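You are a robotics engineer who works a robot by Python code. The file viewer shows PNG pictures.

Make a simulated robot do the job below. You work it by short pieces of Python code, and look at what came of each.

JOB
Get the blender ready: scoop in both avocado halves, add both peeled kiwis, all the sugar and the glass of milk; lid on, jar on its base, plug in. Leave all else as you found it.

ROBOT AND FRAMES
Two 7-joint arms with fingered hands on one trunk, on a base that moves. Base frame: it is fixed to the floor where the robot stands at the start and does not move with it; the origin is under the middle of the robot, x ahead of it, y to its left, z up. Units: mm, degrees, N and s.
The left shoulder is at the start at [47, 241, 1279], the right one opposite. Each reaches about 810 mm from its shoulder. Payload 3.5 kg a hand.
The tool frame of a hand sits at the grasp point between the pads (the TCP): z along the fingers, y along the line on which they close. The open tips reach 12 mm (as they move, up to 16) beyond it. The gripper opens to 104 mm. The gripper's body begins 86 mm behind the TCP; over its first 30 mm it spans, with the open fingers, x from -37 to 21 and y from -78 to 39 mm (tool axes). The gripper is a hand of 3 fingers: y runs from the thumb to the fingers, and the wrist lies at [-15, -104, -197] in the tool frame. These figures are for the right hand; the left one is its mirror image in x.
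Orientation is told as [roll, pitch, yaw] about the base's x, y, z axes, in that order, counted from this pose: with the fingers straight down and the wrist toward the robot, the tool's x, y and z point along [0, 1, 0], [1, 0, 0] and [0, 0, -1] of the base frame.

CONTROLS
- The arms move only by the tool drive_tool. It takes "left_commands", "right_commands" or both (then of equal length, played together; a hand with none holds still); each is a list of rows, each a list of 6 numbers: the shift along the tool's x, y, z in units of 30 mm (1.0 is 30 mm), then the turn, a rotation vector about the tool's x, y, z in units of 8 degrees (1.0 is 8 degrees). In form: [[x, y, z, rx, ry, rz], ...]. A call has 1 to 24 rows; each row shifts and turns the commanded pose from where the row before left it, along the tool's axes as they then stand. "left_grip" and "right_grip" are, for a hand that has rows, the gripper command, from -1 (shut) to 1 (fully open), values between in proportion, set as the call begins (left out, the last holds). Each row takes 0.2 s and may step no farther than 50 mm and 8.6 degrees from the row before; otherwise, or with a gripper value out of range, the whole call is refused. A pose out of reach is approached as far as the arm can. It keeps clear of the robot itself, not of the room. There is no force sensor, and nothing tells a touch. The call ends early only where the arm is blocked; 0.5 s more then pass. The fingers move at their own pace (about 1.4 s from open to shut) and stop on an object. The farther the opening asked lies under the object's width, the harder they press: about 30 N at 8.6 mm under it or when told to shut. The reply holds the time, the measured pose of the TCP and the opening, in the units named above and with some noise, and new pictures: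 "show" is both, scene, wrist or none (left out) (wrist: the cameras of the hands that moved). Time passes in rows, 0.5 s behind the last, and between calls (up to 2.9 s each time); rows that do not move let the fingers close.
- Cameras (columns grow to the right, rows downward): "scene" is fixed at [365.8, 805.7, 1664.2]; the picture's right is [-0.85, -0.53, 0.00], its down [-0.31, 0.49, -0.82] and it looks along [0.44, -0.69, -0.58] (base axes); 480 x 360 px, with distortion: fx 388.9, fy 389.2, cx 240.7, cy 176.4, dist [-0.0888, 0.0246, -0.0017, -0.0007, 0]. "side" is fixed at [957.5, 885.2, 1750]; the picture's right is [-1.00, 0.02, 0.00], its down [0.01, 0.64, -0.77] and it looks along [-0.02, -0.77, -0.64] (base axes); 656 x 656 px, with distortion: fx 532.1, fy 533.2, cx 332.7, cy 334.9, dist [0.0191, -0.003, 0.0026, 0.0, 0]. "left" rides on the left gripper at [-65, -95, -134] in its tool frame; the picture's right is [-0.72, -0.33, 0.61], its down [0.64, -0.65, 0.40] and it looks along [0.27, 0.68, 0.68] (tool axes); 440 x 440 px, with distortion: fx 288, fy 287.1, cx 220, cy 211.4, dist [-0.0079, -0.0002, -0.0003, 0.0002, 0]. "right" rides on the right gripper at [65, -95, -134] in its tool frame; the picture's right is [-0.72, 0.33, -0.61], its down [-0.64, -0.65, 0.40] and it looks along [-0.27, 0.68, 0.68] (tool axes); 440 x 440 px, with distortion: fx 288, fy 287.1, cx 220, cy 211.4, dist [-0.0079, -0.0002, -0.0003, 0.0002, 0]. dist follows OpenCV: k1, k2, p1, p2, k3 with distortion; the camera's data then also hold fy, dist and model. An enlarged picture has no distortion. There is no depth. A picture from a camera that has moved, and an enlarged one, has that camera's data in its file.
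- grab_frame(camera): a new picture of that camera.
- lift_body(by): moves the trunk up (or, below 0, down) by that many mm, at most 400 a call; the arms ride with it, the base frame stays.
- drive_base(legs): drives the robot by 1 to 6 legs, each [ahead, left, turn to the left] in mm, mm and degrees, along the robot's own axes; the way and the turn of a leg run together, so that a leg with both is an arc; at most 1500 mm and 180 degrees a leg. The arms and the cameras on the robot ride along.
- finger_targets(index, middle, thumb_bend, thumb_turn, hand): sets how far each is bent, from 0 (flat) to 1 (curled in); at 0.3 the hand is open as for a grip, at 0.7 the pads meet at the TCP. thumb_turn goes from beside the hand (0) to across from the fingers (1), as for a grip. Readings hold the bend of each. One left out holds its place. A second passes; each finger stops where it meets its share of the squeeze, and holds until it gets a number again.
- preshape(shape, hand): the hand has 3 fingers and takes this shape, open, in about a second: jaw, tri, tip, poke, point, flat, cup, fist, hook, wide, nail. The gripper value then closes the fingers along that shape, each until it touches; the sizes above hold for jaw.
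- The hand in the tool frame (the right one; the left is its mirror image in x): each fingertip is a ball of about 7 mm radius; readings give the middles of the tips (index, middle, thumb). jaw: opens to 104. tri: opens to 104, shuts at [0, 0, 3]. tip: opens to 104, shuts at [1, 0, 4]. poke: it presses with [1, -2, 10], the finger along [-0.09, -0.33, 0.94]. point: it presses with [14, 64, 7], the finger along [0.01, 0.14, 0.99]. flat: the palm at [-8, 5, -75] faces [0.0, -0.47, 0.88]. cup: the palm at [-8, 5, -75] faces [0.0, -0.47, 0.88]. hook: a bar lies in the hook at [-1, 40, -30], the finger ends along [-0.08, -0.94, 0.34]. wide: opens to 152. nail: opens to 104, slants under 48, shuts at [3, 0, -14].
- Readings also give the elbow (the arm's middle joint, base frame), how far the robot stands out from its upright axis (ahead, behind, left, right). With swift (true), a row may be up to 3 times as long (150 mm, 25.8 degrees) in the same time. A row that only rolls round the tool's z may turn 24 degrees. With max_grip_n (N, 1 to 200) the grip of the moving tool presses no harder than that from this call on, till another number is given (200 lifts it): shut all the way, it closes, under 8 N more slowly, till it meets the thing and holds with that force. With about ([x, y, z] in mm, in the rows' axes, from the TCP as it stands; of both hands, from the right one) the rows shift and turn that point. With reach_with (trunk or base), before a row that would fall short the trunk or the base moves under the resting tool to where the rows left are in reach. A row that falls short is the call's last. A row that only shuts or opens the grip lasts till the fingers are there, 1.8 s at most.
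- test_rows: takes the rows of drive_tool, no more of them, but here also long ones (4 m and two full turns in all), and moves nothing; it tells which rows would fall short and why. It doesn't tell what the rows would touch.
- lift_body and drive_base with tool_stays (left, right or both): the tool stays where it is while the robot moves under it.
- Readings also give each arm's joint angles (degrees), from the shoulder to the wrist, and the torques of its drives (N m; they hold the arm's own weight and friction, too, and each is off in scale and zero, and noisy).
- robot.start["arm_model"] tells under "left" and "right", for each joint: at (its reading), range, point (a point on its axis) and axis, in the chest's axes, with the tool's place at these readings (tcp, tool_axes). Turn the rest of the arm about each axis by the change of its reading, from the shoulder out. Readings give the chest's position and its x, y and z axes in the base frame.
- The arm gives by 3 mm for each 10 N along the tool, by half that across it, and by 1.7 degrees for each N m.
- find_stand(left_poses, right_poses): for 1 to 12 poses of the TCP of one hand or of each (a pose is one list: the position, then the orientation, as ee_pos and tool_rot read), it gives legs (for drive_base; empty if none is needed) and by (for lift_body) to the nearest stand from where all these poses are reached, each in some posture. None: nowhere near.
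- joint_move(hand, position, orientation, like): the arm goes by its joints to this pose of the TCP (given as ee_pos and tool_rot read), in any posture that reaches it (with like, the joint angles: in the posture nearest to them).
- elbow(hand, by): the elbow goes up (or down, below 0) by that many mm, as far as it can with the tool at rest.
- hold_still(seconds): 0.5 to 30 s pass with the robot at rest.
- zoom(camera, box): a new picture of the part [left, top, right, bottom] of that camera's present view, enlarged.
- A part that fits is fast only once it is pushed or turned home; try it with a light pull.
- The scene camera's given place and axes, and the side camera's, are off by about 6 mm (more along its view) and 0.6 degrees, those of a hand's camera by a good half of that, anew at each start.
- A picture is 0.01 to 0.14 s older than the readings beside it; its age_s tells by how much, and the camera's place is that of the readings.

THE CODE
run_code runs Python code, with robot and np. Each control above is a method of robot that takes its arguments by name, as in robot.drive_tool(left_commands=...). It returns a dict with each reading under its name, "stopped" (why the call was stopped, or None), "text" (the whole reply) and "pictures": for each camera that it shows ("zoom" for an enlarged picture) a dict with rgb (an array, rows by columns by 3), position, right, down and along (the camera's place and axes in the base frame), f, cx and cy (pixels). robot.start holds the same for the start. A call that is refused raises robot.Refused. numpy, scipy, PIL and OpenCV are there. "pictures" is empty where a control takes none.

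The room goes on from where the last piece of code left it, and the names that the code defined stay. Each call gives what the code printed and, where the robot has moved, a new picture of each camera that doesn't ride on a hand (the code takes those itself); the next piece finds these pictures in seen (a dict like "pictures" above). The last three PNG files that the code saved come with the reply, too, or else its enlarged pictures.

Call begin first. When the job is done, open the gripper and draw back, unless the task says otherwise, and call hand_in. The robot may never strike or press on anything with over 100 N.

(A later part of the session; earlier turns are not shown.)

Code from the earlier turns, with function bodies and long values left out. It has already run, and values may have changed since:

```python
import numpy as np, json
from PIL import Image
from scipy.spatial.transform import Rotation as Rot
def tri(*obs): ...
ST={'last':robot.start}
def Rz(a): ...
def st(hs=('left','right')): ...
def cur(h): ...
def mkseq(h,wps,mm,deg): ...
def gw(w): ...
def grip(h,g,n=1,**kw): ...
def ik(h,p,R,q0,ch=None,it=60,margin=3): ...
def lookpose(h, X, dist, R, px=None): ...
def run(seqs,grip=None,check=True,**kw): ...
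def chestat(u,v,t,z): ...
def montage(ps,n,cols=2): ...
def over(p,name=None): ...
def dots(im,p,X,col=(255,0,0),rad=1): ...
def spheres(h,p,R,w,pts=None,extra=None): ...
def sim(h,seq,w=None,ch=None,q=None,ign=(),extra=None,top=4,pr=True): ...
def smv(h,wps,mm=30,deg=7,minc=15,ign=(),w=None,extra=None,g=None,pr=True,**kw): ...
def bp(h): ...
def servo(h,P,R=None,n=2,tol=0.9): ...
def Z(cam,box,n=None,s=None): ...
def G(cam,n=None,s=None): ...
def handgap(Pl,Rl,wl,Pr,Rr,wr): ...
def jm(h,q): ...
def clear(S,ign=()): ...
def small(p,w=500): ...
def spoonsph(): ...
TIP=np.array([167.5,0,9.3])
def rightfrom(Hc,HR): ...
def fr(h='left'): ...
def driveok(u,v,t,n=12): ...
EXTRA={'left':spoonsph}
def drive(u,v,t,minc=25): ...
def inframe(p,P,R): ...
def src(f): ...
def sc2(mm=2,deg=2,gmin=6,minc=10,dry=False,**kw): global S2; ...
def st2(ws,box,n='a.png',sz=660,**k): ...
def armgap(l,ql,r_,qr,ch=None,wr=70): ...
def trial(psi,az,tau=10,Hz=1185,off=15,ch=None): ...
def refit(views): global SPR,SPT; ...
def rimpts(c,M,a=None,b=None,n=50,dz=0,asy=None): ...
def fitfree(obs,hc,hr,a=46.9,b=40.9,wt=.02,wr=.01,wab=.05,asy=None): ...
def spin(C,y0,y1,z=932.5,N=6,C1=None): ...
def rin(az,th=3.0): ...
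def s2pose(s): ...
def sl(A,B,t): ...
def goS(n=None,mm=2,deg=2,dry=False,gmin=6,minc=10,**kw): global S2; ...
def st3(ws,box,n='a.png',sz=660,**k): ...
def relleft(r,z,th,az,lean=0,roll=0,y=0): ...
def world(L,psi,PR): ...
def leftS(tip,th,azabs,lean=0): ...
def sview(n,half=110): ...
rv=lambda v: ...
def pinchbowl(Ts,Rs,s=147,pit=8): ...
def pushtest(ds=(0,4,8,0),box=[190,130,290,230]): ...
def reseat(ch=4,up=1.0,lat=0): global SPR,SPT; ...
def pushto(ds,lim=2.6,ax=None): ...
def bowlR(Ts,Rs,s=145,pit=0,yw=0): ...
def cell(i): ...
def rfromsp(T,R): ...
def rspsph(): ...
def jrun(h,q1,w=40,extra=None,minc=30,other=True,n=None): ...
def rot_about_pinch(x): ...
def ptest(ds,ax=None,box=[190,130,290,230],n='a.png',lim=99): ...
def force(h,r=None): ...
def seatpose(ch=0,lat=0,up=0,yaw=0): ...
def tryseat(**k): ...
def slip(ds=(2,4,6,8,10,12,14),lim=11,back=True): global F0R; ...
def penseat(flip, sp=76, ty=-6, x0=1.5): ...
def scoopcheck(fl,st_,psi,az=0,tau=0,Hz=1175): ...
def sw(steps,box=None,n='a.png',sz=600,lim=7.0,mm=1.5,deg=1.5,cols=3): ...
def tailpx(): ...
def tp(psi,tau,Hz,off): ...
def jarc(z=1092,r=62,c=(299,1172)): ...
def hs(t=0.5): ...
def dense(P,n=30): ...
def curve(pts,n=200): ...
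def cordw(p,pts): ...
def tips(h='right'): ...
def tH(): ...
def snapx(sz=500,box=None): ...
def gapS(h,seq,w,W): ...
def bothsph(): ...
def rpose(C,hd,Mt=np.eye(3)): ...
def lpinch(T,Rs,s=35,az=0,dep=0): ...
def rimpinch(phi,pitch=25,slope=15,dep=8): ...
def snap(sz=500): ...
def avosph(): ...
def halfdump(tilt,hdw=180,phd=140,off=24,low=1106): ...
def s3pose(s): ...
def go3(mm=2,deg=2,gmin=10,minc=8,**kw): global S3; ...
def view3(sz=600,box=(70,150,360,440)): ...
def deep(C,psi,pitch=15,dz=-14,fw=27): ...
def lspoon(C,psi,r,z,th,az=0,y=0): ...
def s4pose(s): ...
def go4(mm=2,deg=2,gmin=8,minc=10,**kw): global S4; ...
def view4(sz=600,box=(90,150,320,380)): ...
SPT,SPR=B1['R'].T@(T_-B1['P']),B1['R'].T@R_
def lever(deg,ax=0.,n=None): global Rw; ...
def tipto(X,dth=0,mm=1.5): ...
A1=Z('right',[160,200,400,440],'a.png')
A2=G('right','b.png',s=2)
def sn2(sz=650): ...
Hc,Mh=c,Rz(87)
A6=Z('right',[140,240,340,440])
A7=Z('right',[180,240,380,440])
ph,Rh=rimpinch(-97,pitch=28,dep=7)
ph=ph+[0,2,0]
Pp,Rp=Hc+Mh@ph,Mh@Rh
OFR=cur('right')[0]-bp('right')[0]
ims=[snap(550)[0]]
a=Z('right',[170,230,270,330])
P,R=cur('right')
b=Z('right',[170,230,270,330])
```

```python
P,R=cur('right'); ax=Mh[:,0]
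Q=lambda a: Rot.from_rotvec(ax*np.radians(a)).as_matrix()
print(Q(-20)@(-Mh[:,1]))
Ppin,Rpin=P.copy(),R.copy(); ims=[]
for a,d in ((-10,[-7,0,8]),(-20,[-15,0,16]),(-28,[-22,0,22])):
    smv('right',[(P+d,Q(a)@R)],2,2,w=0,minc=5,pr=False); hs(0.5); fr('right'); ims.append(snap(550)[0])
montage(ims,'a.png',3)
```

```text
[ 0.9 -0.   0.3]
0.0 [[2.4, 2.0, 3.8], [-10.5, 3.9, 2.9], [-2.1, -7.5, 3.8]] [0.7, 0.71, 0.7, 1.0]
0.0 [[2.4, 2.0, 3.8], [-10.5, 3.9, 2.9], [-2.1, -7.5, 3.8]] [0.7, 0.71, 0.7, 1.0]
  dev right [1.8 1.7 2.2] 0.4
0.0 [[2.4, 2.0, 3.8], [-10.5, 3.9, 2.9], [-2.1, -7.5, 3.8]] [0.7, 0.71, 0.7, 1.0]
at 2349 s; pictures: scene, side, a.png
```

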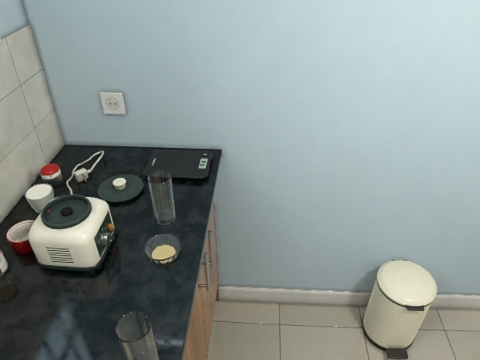

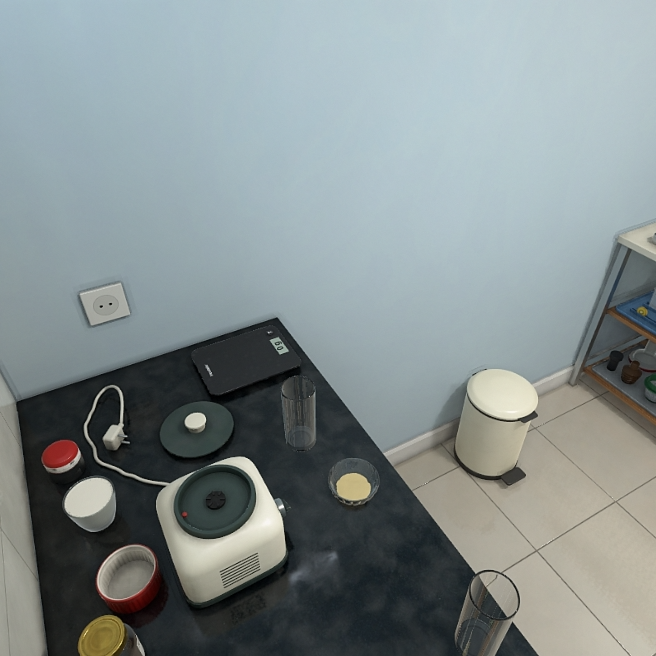

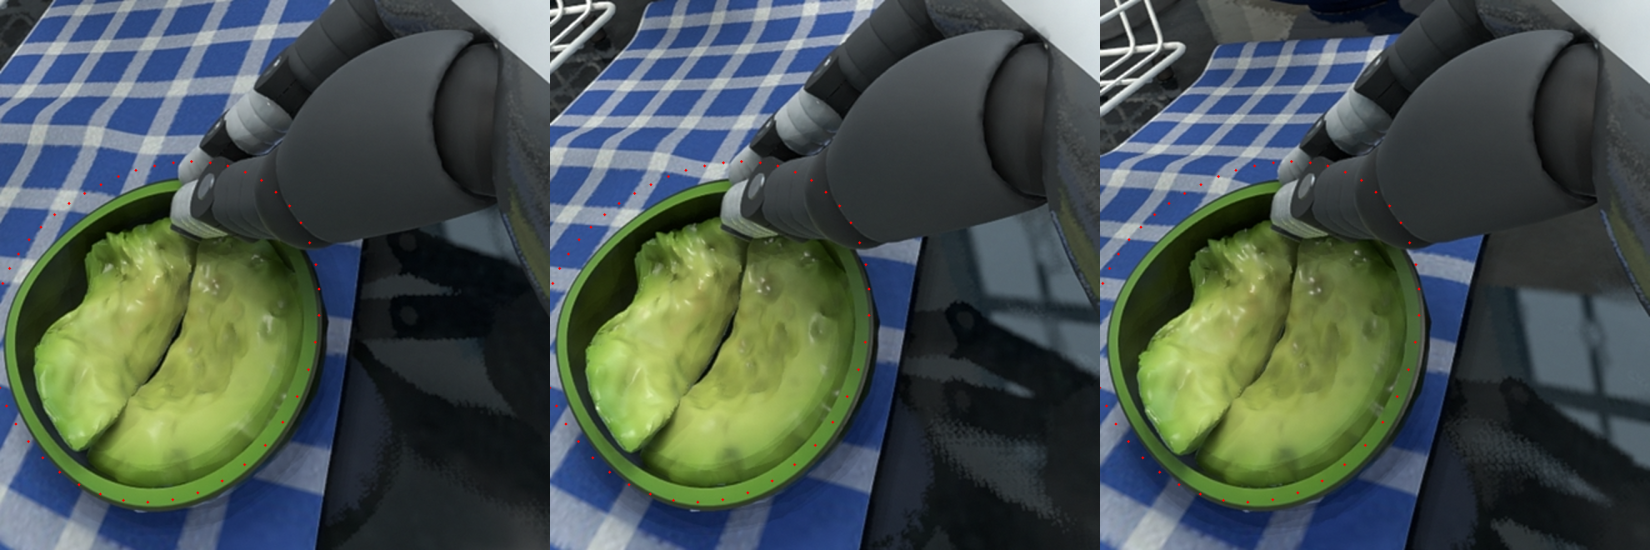

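```python
ims=[]
for a,d in ((-35,[-27,0,26]),(-42,[-33,0,30]),(-48,[-38,0,33])):
    smv('right',[(Ppin+d,Q(a)@Rpin)],2,2,w=0,minc=5); hs(1); fr('right'); ims.append(snap(550)[0])
montage(ims,'a.png',3)
```

```text
right ikerr 0.0 q [  8.1  12.1 -18.4  80.  101.1 -25.7 -34. ] elb [-213.9 1132.8 1067.7] [('jhandle', (42, 0, 10)), ('counter', (45, 0, 19)), ('board4', (62, 0, 36)), ('board3', (74, 0, 36))]
0.0 [[2.4, 2.0, 3.8], [-10.5, 3.9, 2.9], [-2.1, -7.5, 3.8]] [0.7, 0.71, 0.7, 1.0]
right ikerr 0.0 q [  5.5   7.3 -12.   79.  107.  -31.1 -50.1] elb [-226.6 1155.  1062.3] [('counter', (42, 3, 38)), ('jhandle', (51, 0, 10)), ('board4', (64, 0, 36)), ('board3', (76, 0, 36))]
0.0 [[2.4, 2.0, 3.8], [-10.5, 3.9, 2.9], [-2.1, -7.5, 3.8]] [0.7, 0.71, 0.7, 1.0]
right ikerr 0.2 q [  4.1   3.7  -7.3  77.6 111.1 -36.4 -62. ] elb [-233.1 1171.7 1060. ] [('counter', (34, 2, 38)), ('jhandle', (61, 0, 10)), ('board4', (65, 0, 36)), ('board3', (77, 0, 36))]
0.0 [[2.4, 2.0, 3.8], [-10.5, 3.9, 2.9], [-2.1, -7.5, 3.8]] [0.7, 0.71, 0.7, 1.0]
at 2355 s; pictures: scene, side, a.png
```

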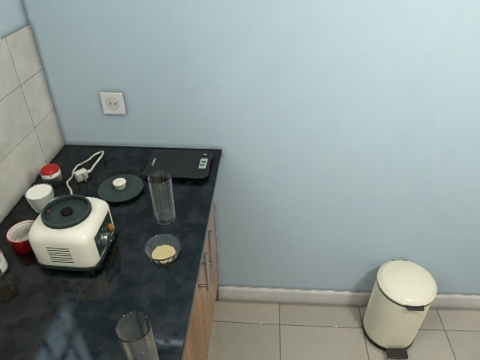

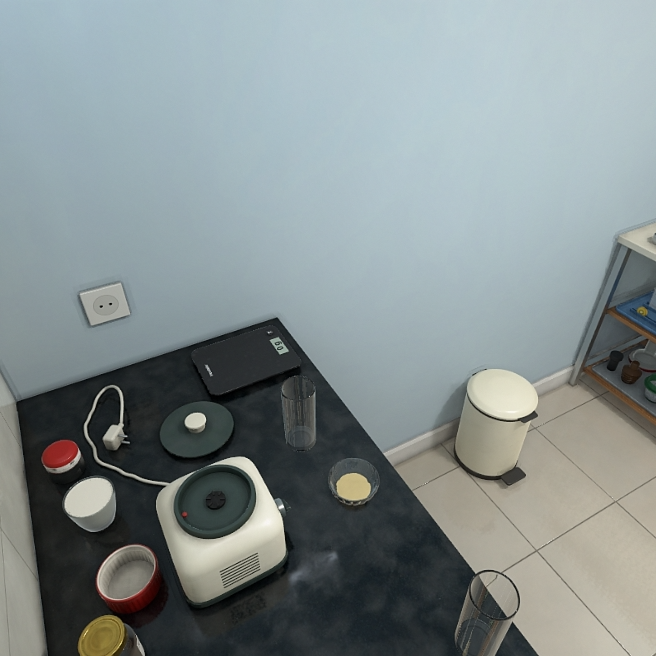

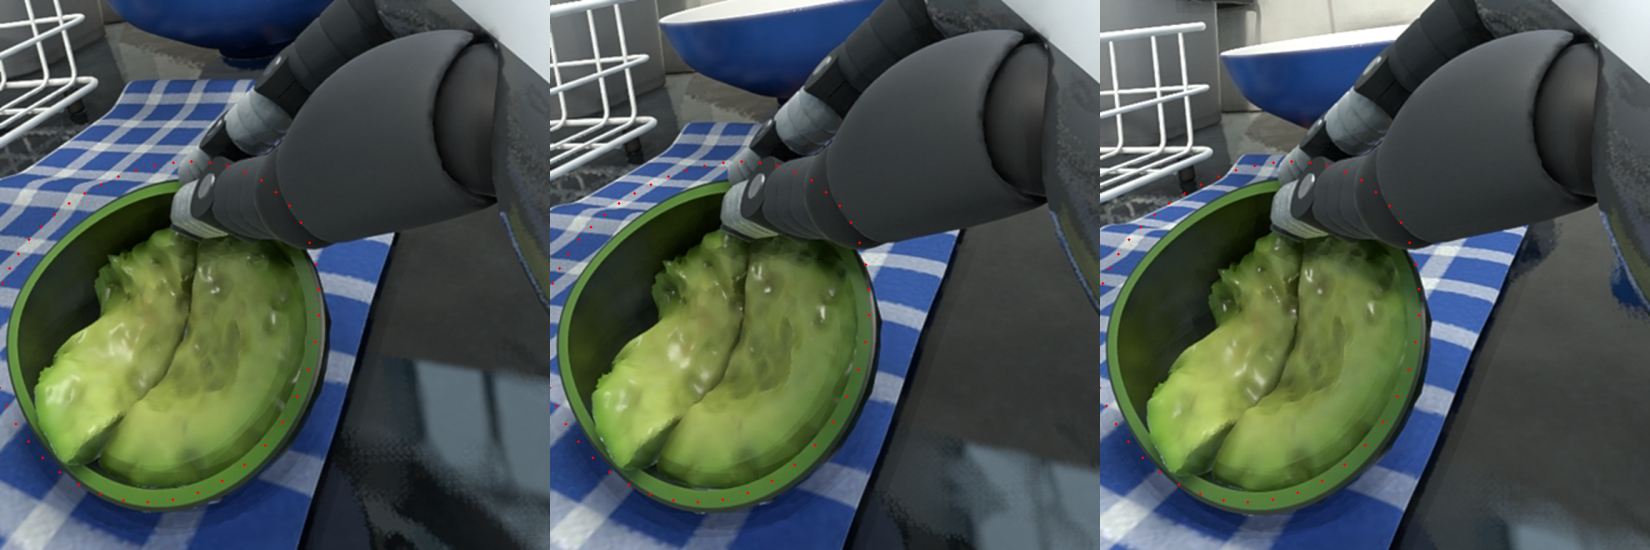

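```python
ims=[]
for a,d in ((-35,[-27,0,25]),(-20,[-15,0,14]),(-8,[-6,0,3])):
    smv('right',[(Ppin+d,Q(a)@Rpin)],3,3,w=0,minc=5,pr=False); 
hs(0.5); ims.append(snap(550)[0])
grip('right',gw(14),4); fr('right'); ims.append(snap(550)[0])
P,R=cur('right'); smv('right',[(P+[0,0,20],R),(P+[5,20,50],Rpin)],4,3,w=14,minc=5,pr=False); B6=Z('right',[110,180,370,440]); ims.append(small(over(B6),550))
montage(ims,'a.png',3); Image.fromarray(over(B6)).save('b.png')
```

```text
13.1 [[6.0, 14.1, 3.9], [-10.7, 13.8, 3.2], [0.3, -15.6, 3.2]] [0.64, 0.65, 0.65, 1.0]
at 2366 s; pictures: scene, side, a.png, b.png
```

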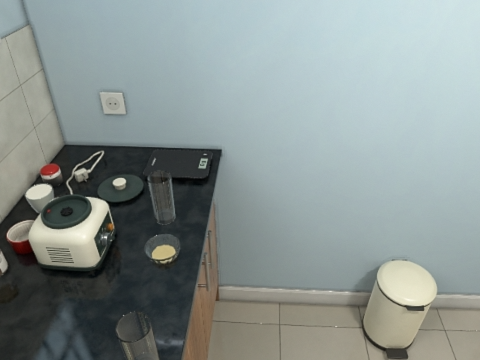

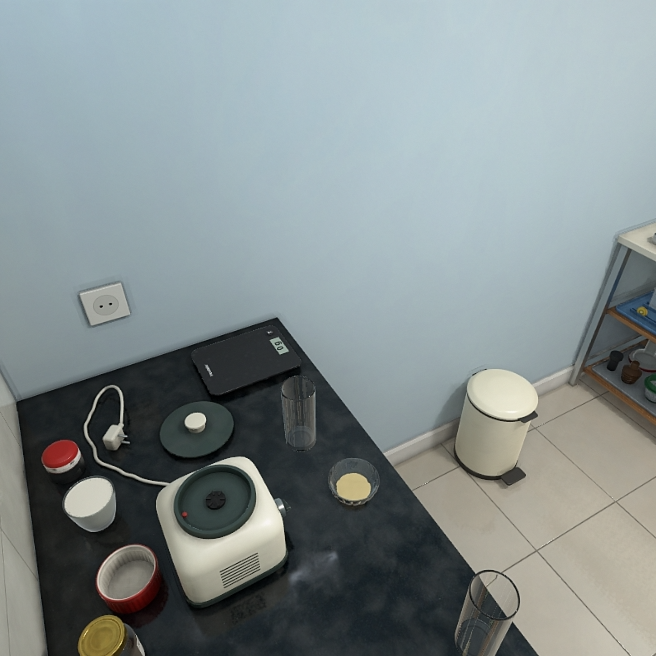

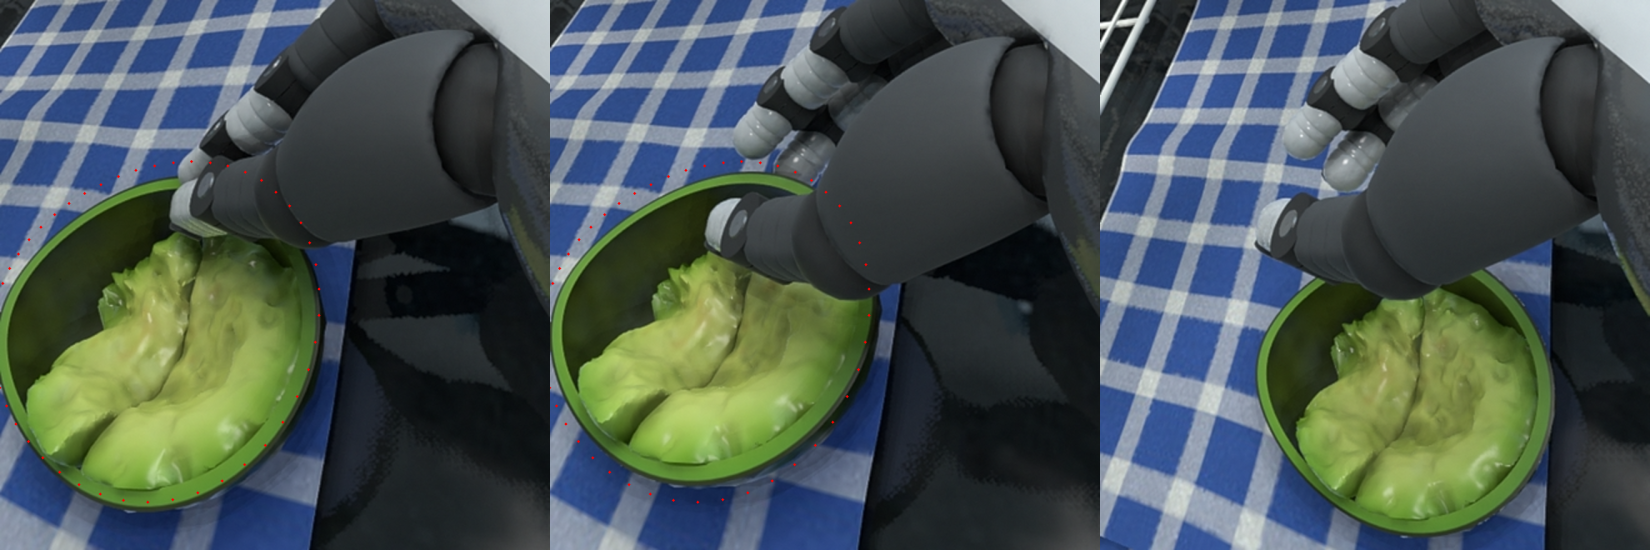

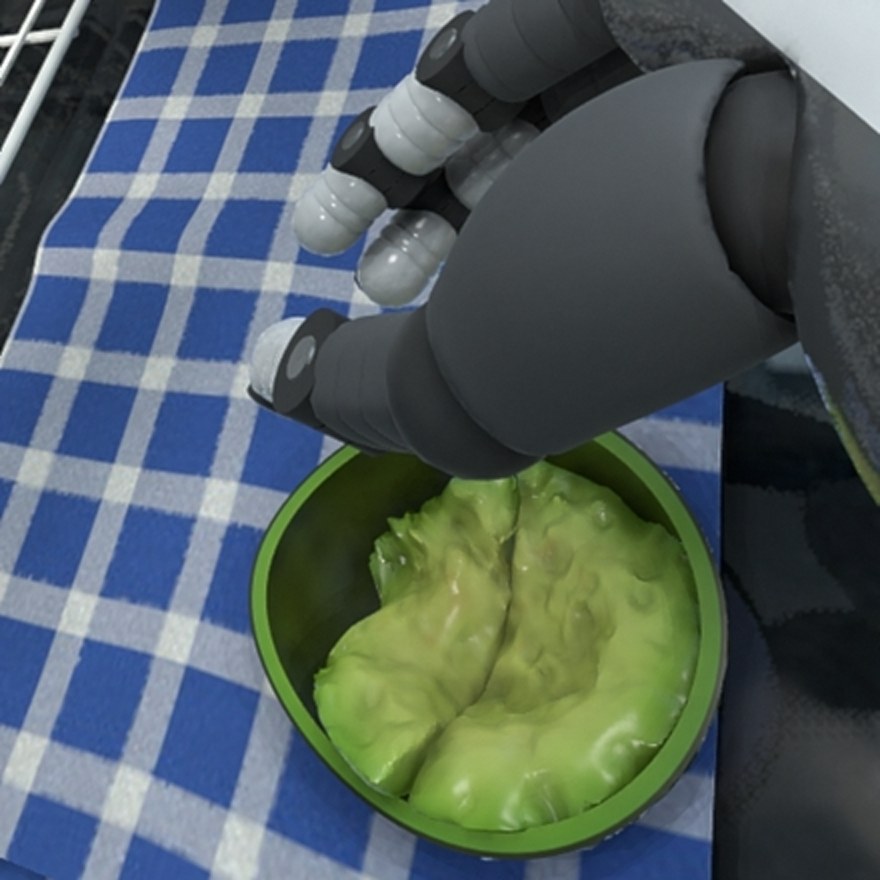

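```python
P,R=cur('right'); smv('right',[(P+[15,20,10],R)],6,3,w=14,minc=5,pr=False); B7=Z('right',[180,240,380,440],'a.png')
```

```text
at 2367 s; pictures: scene, side, a.png
```

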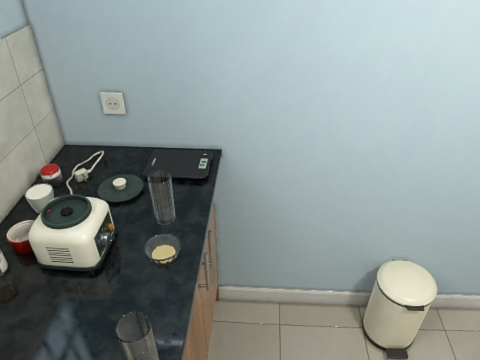

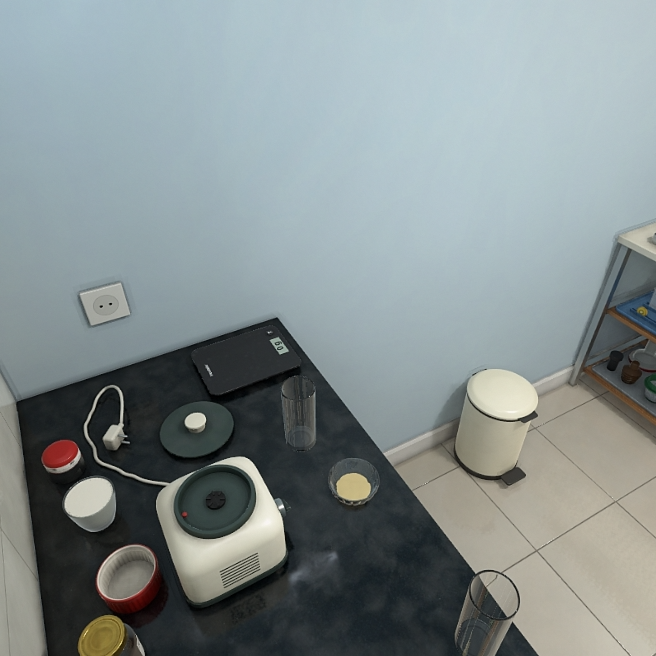

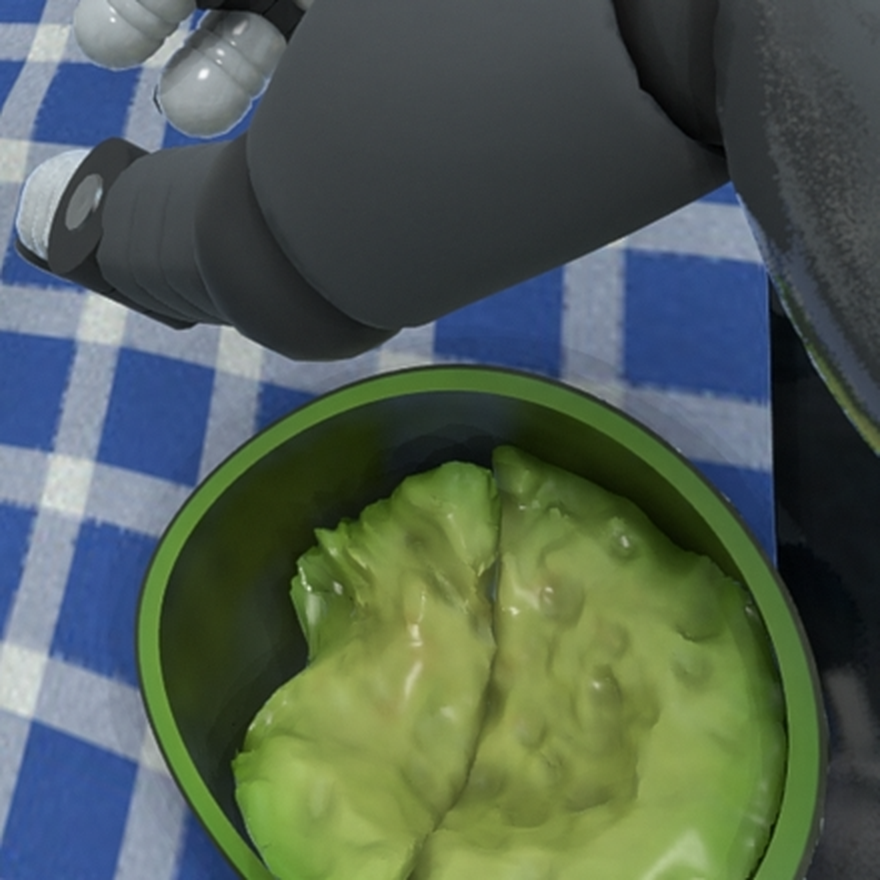

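```python
P6=np.array([(347,445),(300,485),(263,540),(249,600),(258,660),(290,725),(335,782),(390,825),(450,851),(520,857),(590,838),(650,797),(700,730),(724,660),(720,580),(695,515),(655,462),(617,432)],float)
P7=np.array([(240,878),(195,820),(155,745),(136,665),(142,585),(178,510),(235,450),(305,403),(385,372),(460,364),(545,376),(625,410),(700,472),(760,545),(805,630),(827,720),(822,800),(803,870)],float)
Hc,Mh,ab=fitfree([(B6,P6),(B7,P7)],Hc,Mh,48.3,39,wt=.01,wr=.01,wab=3); print(Mh[:,2].tolist())
for o in ([(B6,517,475),(B7,497,468)],[(B6,373,557),(B7,294,578)],[(B6,600,512),(B7,622,540)]):
    X,e=tri(*o); print((Mh.T@(X-Hc)).round(1),e)
for phi in (-90,-80,-70):
    ph,Rh=rimpinch(phi,pitch=28,dep=10); Pp,Rp=Hc+Mh@(ph+[0,2,0]),Mh@Rh
    print(phi,Pp.round(),end=' '); sim('right',mkseq('right',[(Pp+[0,0,35],Rp),(Pp,Rp)],8,3),w=16)
```

```text
c [ 173.  1386.   942.7] head 82.9 n [0.2 0.1 1. ] ab 48.3 38.9 dx [-0.3  4.1  3.3  8.6  4.3 -4.4] rms 0.7
[0.1561733483654825, 0.06146466738969325, 0.9858153883577733]
[  0.6 -28.4 -12.3] [0.6, 0.6]
[ 31.8  -6.4 -17.6] [0.4, 0.4]
[-21.7 -20.6  -4.9] [0.0, 0.0]
-90 [ 207. 1378.  929.] right ikerr 0.2 q [ 32.3  22.  -43.4  69.1  71.8 -40.   43.7] elb [-109.5 1093.5 1121.9] [('counter', (5, 11, 16)), ('jhandle', (17, 11, 33)), ('board4', (50, 11, 34)), ('jar', (51, 6, 38))]
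-80 [ 207. 1386.  929.] right ikerr 0.2 q [ 36.8  18.4 -43.   58.7  83.3 -46.2  27.2] elb [ -88.3 1111.6 1131.1] [('counter', (4, 11, 16)), ('jhandle', (16, 11, 33)), ('jar', (25, 6, 38)), ('board4', (54, 11, 36))]
-70 [ 206. 1394.  929.] right ikerr 0.3 q [ 41.9  13.7 -42.6  46.2  90.5 -53.4  13.3] elb [ -65.2 1135.7 1144.5] [('jar', (2, 6, 38)), ('counter', (3, 11, 16)), ('jhandle', (16, 6, 34)), ('board4', (51, 11, 36))]
at 2367 s; pictures: none, as the robot has not moved
```

```python
ph,Rh=rimpinch(-82,pitch=28,dep=9.5); Pp=Hc+Mh@(ph+[0,2,0]); Rp=Rz(83)@Rh; print(Pp)
smv('right',[(Pp+[0,5,45],Rp),(Pp+[0,0,25],Rp)],8,3,w=16,minc=8,g=gw(16)); servo('right',Pp+[0,0,25],n=1)
OFR=cur('right')[0]-bp('right')[0]
smv('right',[(Pp+OFR+[0,0,12],Rp),(Pp+OFR,Rp)],4,3,w=16,minc=3); print(bp('right')[0]-Pp)
HT,HRt=Rp.T@(Hc-Pp),Rp.T@Mh
ims=[snap(600)[0],small(over(Z('right',[170,230,270,330])),600)]; montage(ims,'a.png')
```

```text
[ 207.  1384.2  929.5]
right ikerr 0.2 q [ 32.2  22.  -41.4  68.2  85.4 -39.3  23.4] elb [-109.2 1092.5 1122.6] [('jhandle', (17, 8, 33)), ('counter', (32, 8, 19)), ('jar', (45, 8, 38)), ('board4', (67, 8, 36))]
at [ 205.9 1383.9  954.2] err [-1.1 -0.2 -0.3]
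right ikerr 0.1 q [ 32.   19.5 -40.5  61.4  89.7 -38.9  15.1] elb [-108.  1104.8 1118.3] [('counter', (6, 6, 19)), ('jhandle', (15, 2, 33)), ('board4', (41, 6, 36)), ('jar', (44, 2, 38))]
[ 1.  -1.1  0.8]
at 2372 s; pictures: scene, side, a.png
```

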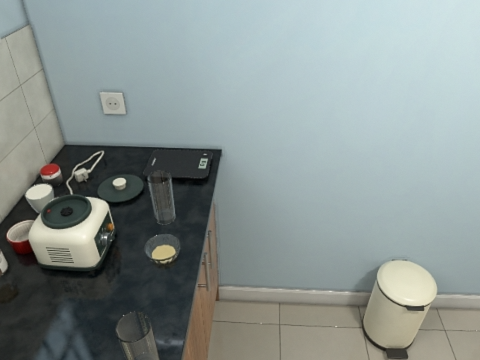

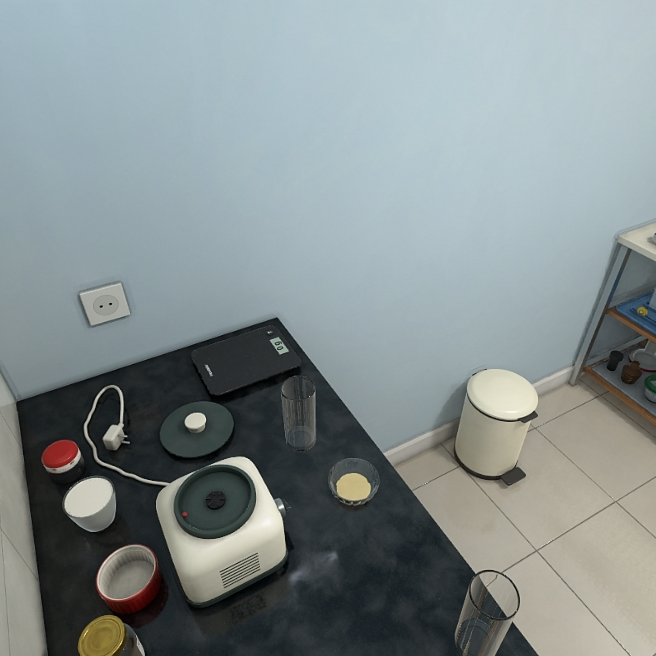

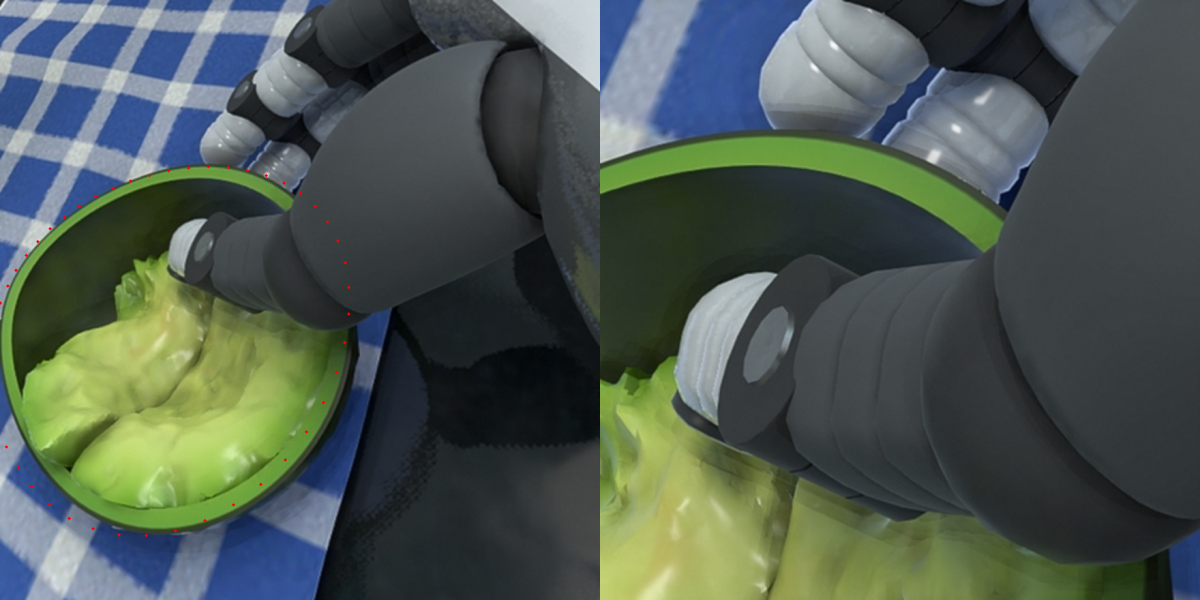

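```python
grip('right',-1,5,max_grip_n=16); hs(0.5); fr('right'); ims=[snap()[0]]; z0=small(over(Z('right',[170,230,270,330])),500)
P,R=cur('right'); run({'right':mkseq('right',[(P+[0,0,15],R)],3,3)}); hs(1); fr('right'); ims.append(snap()[0])
hs(3); fr('right'); im,pr=snap(); ims+=[im,z0,small(over(Z('right',[170,230,270,330])),500)]; montage(ims,'a.png',3); Image.fromarray(over(pr)).save('b.png')
```

```text
0.0 [[2.0, 4.6, 3.8], [-12.1, 3.0, 4.7], [-1.0, -7.5, 3.7]] [0.7, 0.71, 0.7, 1.0]
0.0 [[2.0, 4.6, 3.8], [-12.1, 3.0, 4.7], [-2.2, -7.1, 2.3]] [0.7, 0.71, 0.7, 1.0]
0.0 [[2.0, 4.6, 3.8], [-12.1, 3.0, 4.7], [-2.2, -7.1, 2.3]] [0.7, 0.71, 0.7, 1.0]
at 2379 s; pictures: scene, side, a.png, b.png
```

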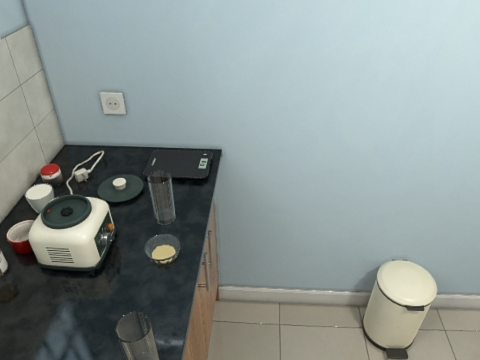

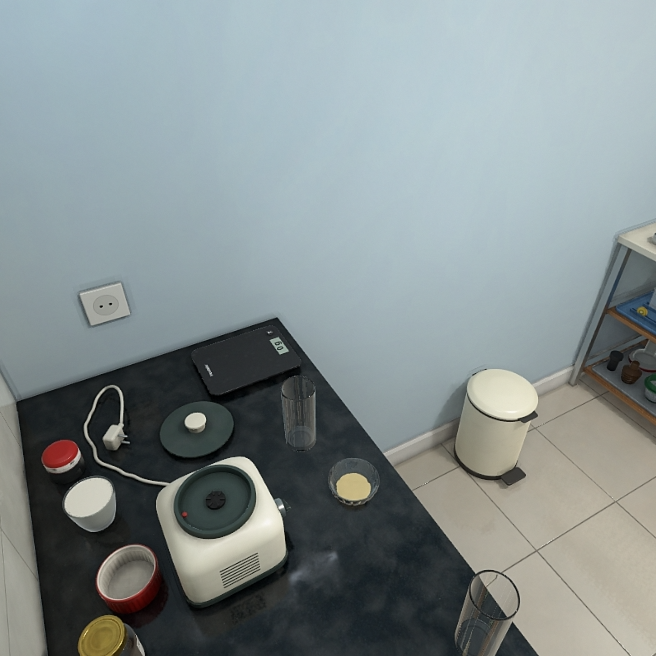

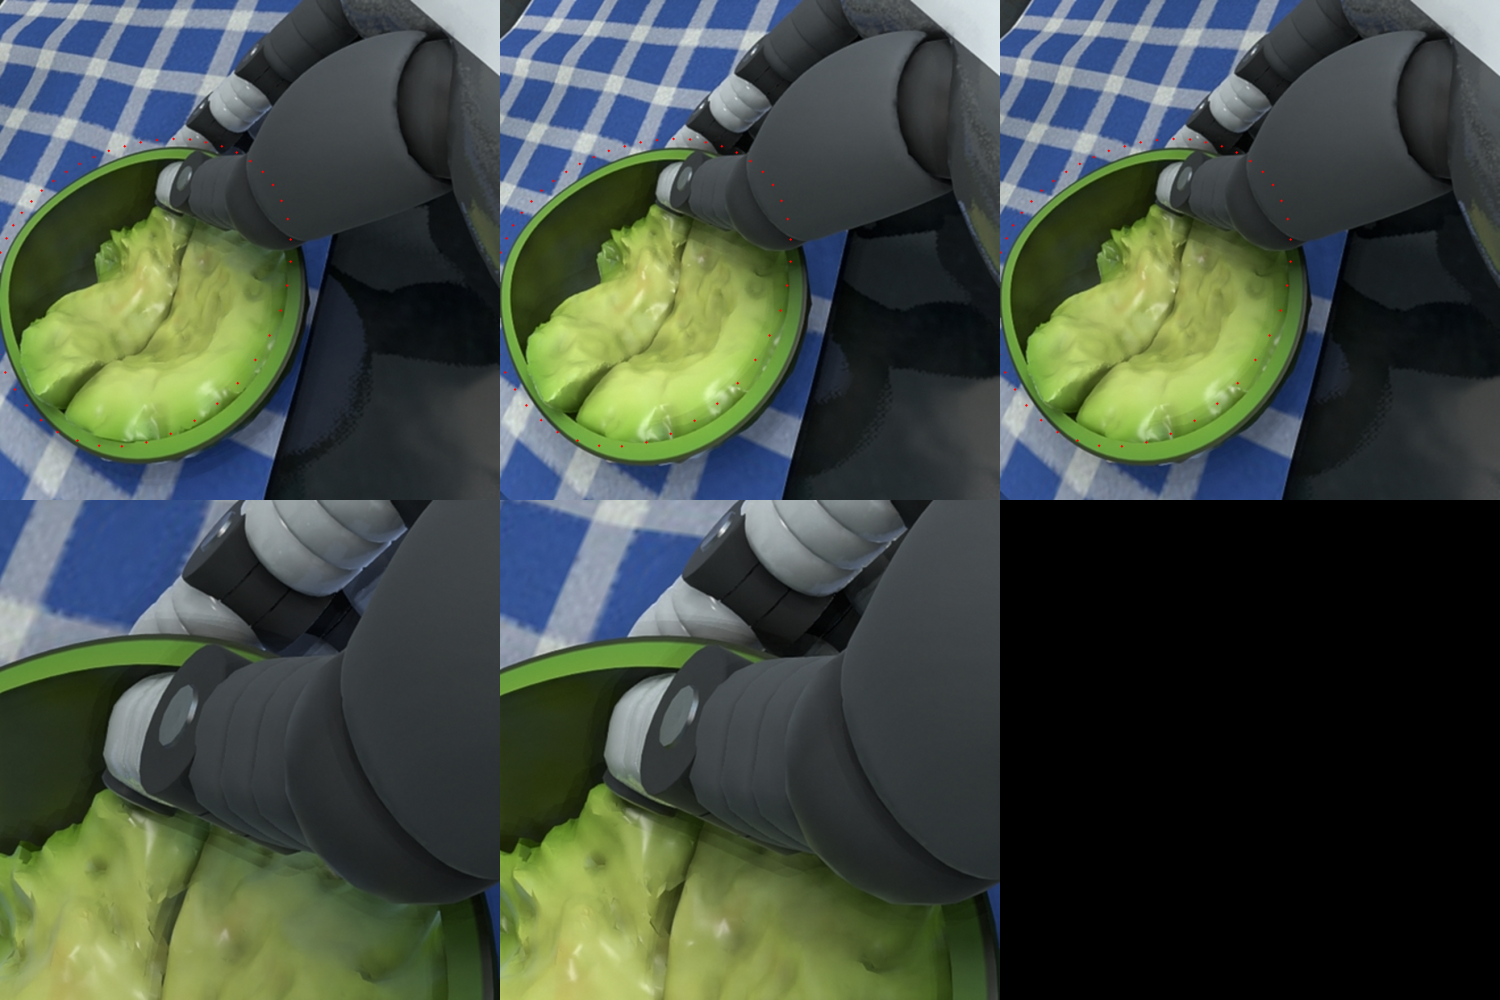

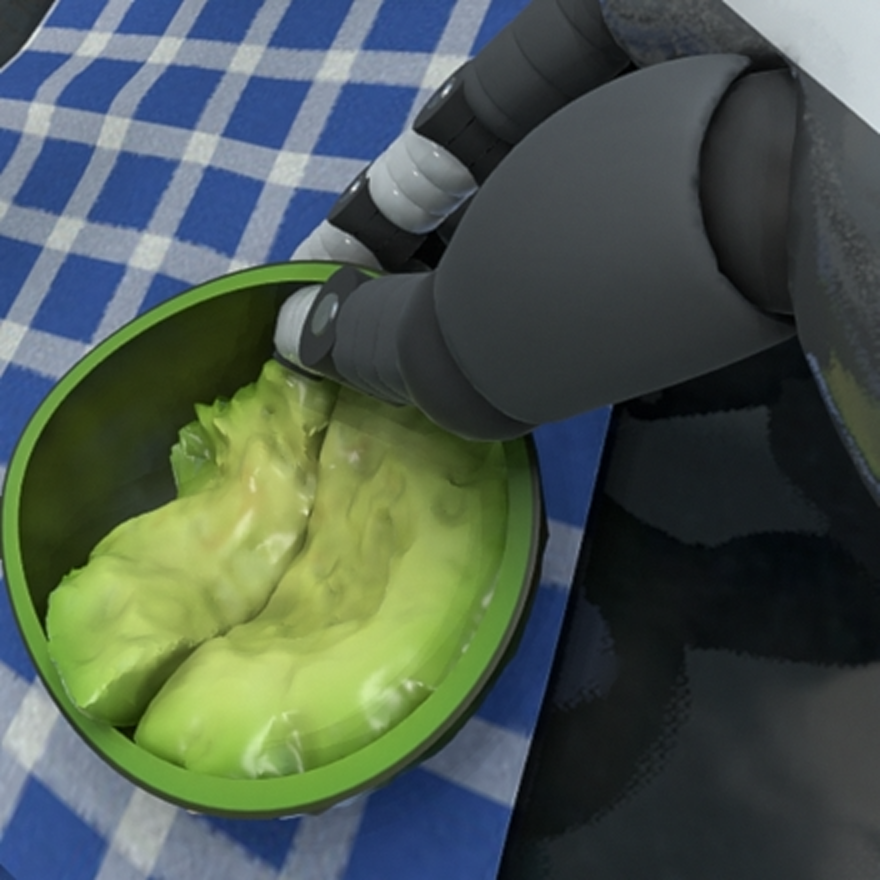

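```python
PR=np.array([(375,268),(320,260),(250,267),(180,290),(110,333),(55,382),(15,445),(1,510),(7,580),(28,655),(70,730),(130,783),(200,812),(280,817),(360,795),(430,745),(495,672),(532,590),(541,510),(533,440)],float)
c,M,ab=fitfree([(pr,PR)],pr['P']+pr['R']@HT,pr['R']@HRt,48.3,39,wt=.01,wr=.01,wab=3)
HT,HRt=pr['R'].T@(c-pr['P']),pr['R'].T@M; AB=(48.3,39); print('tips in H',tH(),M[:,2].tolist()); EXTRA['right']=avosph
ch=chestat(-252,1250,0,1360)
for hdw,phd in ((180,115),(180,100),(165,115),(195,115),(180,130)):
    q2=np.array(ST['last']['right_joint angles']); out=[]
    for tilt in (0,30,60,80,100,115):
        r=rightfrom(*halfdump(tilt,hdw,phd,22,1110)); q2,e2,ea2,pr_=ik('right',*r,q2,ch); cr=min((round(v[0]),k) for k,v in clear(spheres('right',*r,3,pr_)).items())
        out.append((round(jm('right',q2)) if e2+ea2<1 else -1,cr))
    print(hdw,phd,out,q2.round())
print(cur('left')[0])
```

```text
c [ 169.4 1382.6  953.7] head 88.9 n [ 0. -0.  1.] ab 48.3 39.0 dx [-2.8  1.9 -5.  -5.7 -3.7  6.1] rms 0.36
tips in H [array([  6.6, -41.4,  -7.8]), array([  0.4, -37.8, -20. ]), array([  2. , -29.7,  -8.3])] [0.04611710613981286, -0.000571470183695643, 0.9989358767924582]
180 115 [(48, (45, 'jar')), (50, (56, 'jar')), (48, (35, 'jar')), (44, (26, 'jar')), (37, (12, 'kbowl')), (-1, (-4, 'kbowl'))] [ 51.   5. -44.  16.  10. 103.  48.]
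180 100 [(45, (45, 'jar')), (47, (58, 'jar')), (35, (59, 'spout')), (26, (50, 'jar')), (22, (41, 'jar')), (22, (37, 'jar'))] [  36.   -1.    6.   50.  132.  -86. -118.]
165 115 [(45, (45, 'jar')), (42, (56, 'jar')), (26, (35, 'jar')), (17, (26, 'jar')), (17, (14, 'kbowl')), (18, (-5, 'kbowl'))] [ 33.  -5.   5.  46. -34.  87.  49.]
195 115 [(43, (45, 'jar')), (42, (53, 'spout')), (27, (31, 'spout')), (22, (22, 'spout')), (-1, (16, 'kbowl')), (-1, (4, 'kbowl'))] [  56.   -0.    9.    6.  138. -112. -115.]
180 130 [(42, (44, 'jar')), (39, (39, 'jar')), (24, (13, 'jar')), (20, (6, 'kbowl')), (-1, (-26, 'kbowl')), (-1, (-39, 'kbowl'))] [ 43.  -3.  -2.  25. -18. 103.  63.]
[ 259.8 1513.  1166. ]
at 2379 s; pictures: none, as the robot has not moved
```

```python
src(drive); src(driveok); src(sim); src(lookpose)
Pl,Rl=cur('left'); print('spoon tip',Pl+Rl@(SPT+SPR@TIP), 'cam',G('left')['position'],G('left')['along'])
q2=np.array(ST['last']['right_joint angles'])
for tilt in range(0,116,5):
    r=rightfrom(*halfdump(tilt,180,100,25,1108)); q2,e2,ea2,pr_=ik('right',*r,q2,ch)
    if tilt%10==0: print(tilt,r[0].round(),q2.round(),round(e2+ea2,1))
```

```text
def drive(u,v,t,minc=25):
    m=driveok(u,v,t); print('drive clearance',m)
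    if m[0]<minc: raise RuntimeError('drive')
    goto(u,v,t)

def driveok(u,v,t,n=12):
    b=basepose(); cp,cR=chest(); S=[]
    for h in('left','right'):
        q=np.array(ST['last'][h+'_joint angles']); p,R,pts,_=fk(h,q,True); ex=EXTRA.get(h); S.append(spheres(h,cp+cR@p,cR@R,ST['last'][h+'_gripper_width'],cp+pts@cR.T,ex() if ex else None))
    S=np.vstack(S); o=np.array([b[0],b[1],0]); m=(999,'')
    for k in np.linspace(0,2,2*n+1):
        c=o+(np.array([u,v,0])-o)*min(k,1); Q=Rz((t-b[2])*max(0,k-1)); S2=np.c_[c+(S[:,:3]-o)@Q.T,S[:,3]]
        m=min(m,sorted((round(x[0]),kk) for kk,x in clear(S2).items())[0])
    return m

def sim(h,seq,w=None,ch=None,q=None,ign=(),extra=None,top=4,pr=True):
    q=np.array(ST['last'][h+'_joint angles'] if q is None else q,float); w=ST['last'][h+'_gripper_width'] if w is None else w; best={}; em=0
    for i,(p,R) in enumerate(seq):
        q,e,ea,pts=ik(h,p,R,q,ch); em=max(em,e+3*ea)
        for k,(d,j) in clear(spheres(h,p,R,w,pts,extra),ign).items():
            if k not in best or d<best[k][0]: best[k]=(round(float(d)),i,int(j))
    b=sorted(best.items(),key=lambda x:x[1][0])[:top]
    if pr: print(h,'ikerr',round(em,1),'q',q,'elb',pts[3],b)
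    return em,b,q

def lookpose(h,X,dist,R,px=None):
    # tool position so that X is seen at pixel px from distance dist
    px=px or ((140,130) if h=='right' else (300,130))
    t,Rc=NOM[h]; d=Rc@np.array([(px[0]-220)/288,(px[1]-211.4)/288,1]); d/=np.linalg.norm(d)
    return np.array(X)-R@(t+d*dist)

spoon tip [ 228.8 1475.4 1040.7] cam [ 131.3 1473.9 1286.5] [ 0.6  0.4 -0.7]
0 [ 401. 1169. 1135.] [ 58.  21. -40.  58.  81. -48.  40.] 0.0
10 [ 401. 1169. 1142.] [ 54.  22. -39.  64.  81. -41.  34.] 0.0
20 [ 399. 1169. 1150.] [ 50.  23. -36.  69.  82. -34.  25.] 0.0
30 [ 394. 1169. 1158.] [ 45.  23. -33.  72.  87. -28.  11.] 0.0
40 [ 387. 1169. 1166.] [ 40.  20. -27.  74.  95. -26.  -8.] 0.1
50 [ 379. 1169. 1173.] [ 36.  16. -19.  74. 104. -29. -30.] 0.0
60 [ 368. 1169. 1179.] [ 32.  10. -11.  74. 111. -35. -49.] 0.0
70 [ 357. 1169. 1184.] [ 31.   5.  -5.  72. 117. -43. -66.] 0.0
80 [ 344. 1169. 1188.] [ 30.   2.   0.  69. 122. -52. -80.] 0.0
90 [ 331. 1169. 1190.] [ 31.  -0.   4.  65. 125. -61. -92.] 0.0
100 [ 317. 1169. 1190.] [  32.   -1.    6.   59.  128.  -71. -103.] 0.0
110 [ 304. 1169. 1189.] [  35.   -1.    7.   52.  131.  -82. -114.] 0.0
at 2379 s; pictures: none, as the robot has not moved
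```

```python
P,R=cur('left'); smv('left',[(P+[20,40,110],R)],15,4,w=0,extra=spoonsph(),minc=20)
r0=rightfrom(*halfdump(0,180,100,25,1108)); P2,R2=cur('right')
smv('right',[(P2+[-10,5,60],R2),(np.r_[P2[:2]+[-15,5],1060],r0[1]),(np.r_[P2[:2]+[0,-30],1155],r0[1])],10,3,w=3,extra=avosph(),minc=12)
fr('right'); print(handgap(*cur('left'),0,*cur('right'),3), driveok(-252,1250,0)); montage([snap(600)[0]],'a.png',1)
```

```text
left ikerr 0.3 q [ 50.5   3.9 -44.  103.9 152.8 107.5 -18.1] elb [ -34.7 1670.1 1174. ] [('rack3', (87, 0, 48)), ('rack2', (88, 0, 48)), ('rack4', (101, 0, 48)), ('rack1', (104, 0, 48))]
right ikerr 0.3 q [ 37.9  37.  -35.2 105.7  62.8 -51.6  71.4] elb [-105.7 1019.7 1169.3] [('jhandle', (17, 0, 33)), ('counter', (24, 0, 41)), ('jar', (46, 0, 38)), ('board4', (65, 0, 36))]
0.0 [[2.0, 4.6, 3.8], [-12.1, 3.0, 4.7], [-2.2, -7.1, 2.3]] [0.7, 0.71, 0.7, 1.0]
(149.0, (np.int64(38), np.int64(39))) (36, 'jar')
at 2387 s; pictures: scene, side, a.png
```

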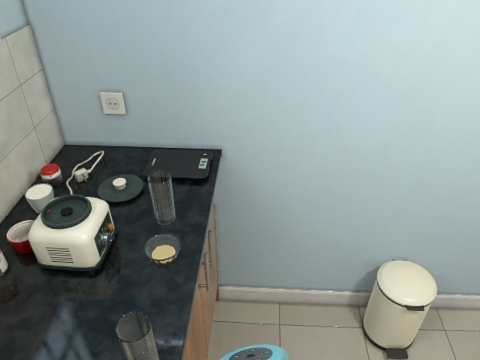

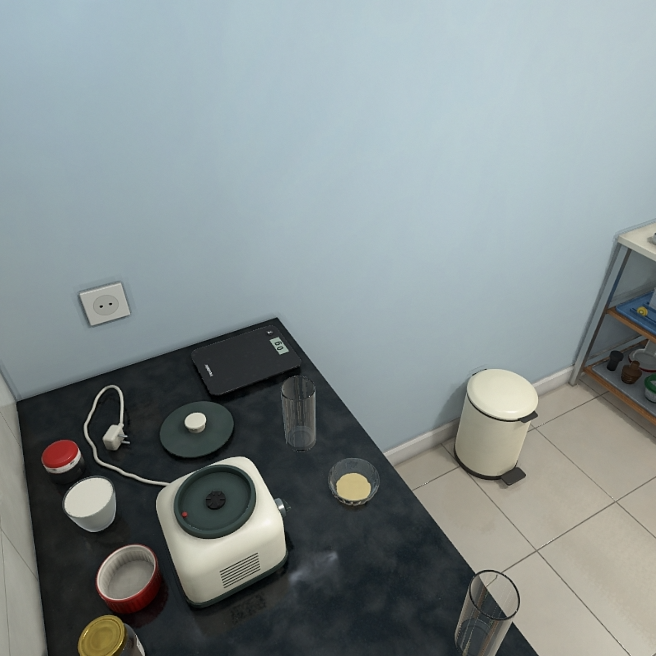

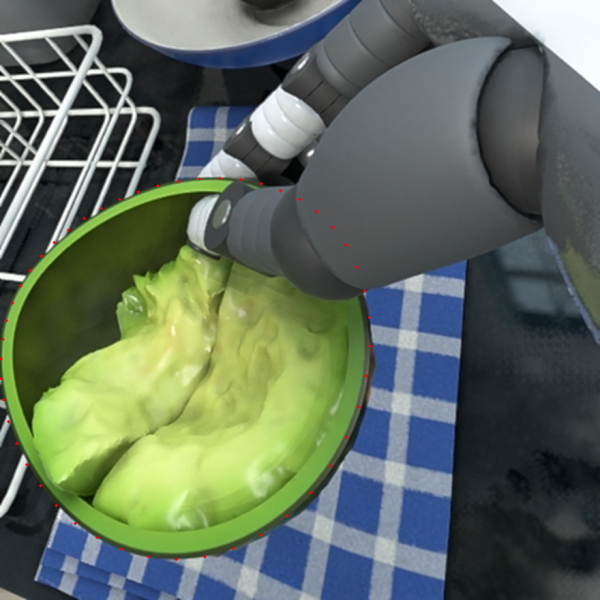

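```python
drive(-252,1250,0); st(); fr('right')
r0=rightfrom(*halfdump(0,180,100,25,1116))
P2,R2=cur('right'); print(min(handgap(*cur('left'),0,*x,3)[0] for x in mkseq('right',[r0],10,3)))
smv('right',[(r0[0]+[0,0,10],r0[1]),r0],8,3,w=3,extra=avosph(),minc=10)
def vj(sz=700,cam='right'):
    a=G(cam,s=2); im=over(a); dots(im,a,jarc(),(255,255,0),2)
    if cam=='right': dots(im,a,rimpts(a['P']+a['R']@HT,a['R']@HRt,*AB),rad=2)
    return small(im,sz)
montage([vj(),vj(cam='left')],'a.png')
```

```text
drive clearance (36, 'jar')
t 2388.7 base [-251.5 1252.8    0.5] chest [-240.7 1254.1 1360.3] trunk [-454.0, 300.0]
left [ 330.7 1381.  1274.2] rpy [-80.8  28.8  88.3] w 0.0 jaw q [ 47.2   0.5 -39.8 104.3 147.9 105.6 -22.8] elb [   7.2 1478.9 1157.2]
right [ 259.3 1180.6 1157.6] rpy [62.4 11.9 -3.1] w 0.0 jaw q [ 38.2  37.6 -36.  105.8  63.6 -50.6  71.3] elb [ -54.5  842.4 1170.2]
0.0 [[2.0, 4.6, 3.8], [-12.1, 3.0, 4.7], [-2.2, -7.1, 2.3]] [0.7, 0.71, 0.7, 1.0]
152.1
right ikerr 0.3 q [ 57.9  19.9 -36.9  57.2  79.2 -50.6  38.8] elb [  33.   928.3 1215.8] [('jar', (21, 19, 41)), ('spout', (38, 19, 43)), ('jhandle', (55, 7, 42)), ('glassA', (109, 9, 52))]
at 2393 s; pictures: scene, side, a.png
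```

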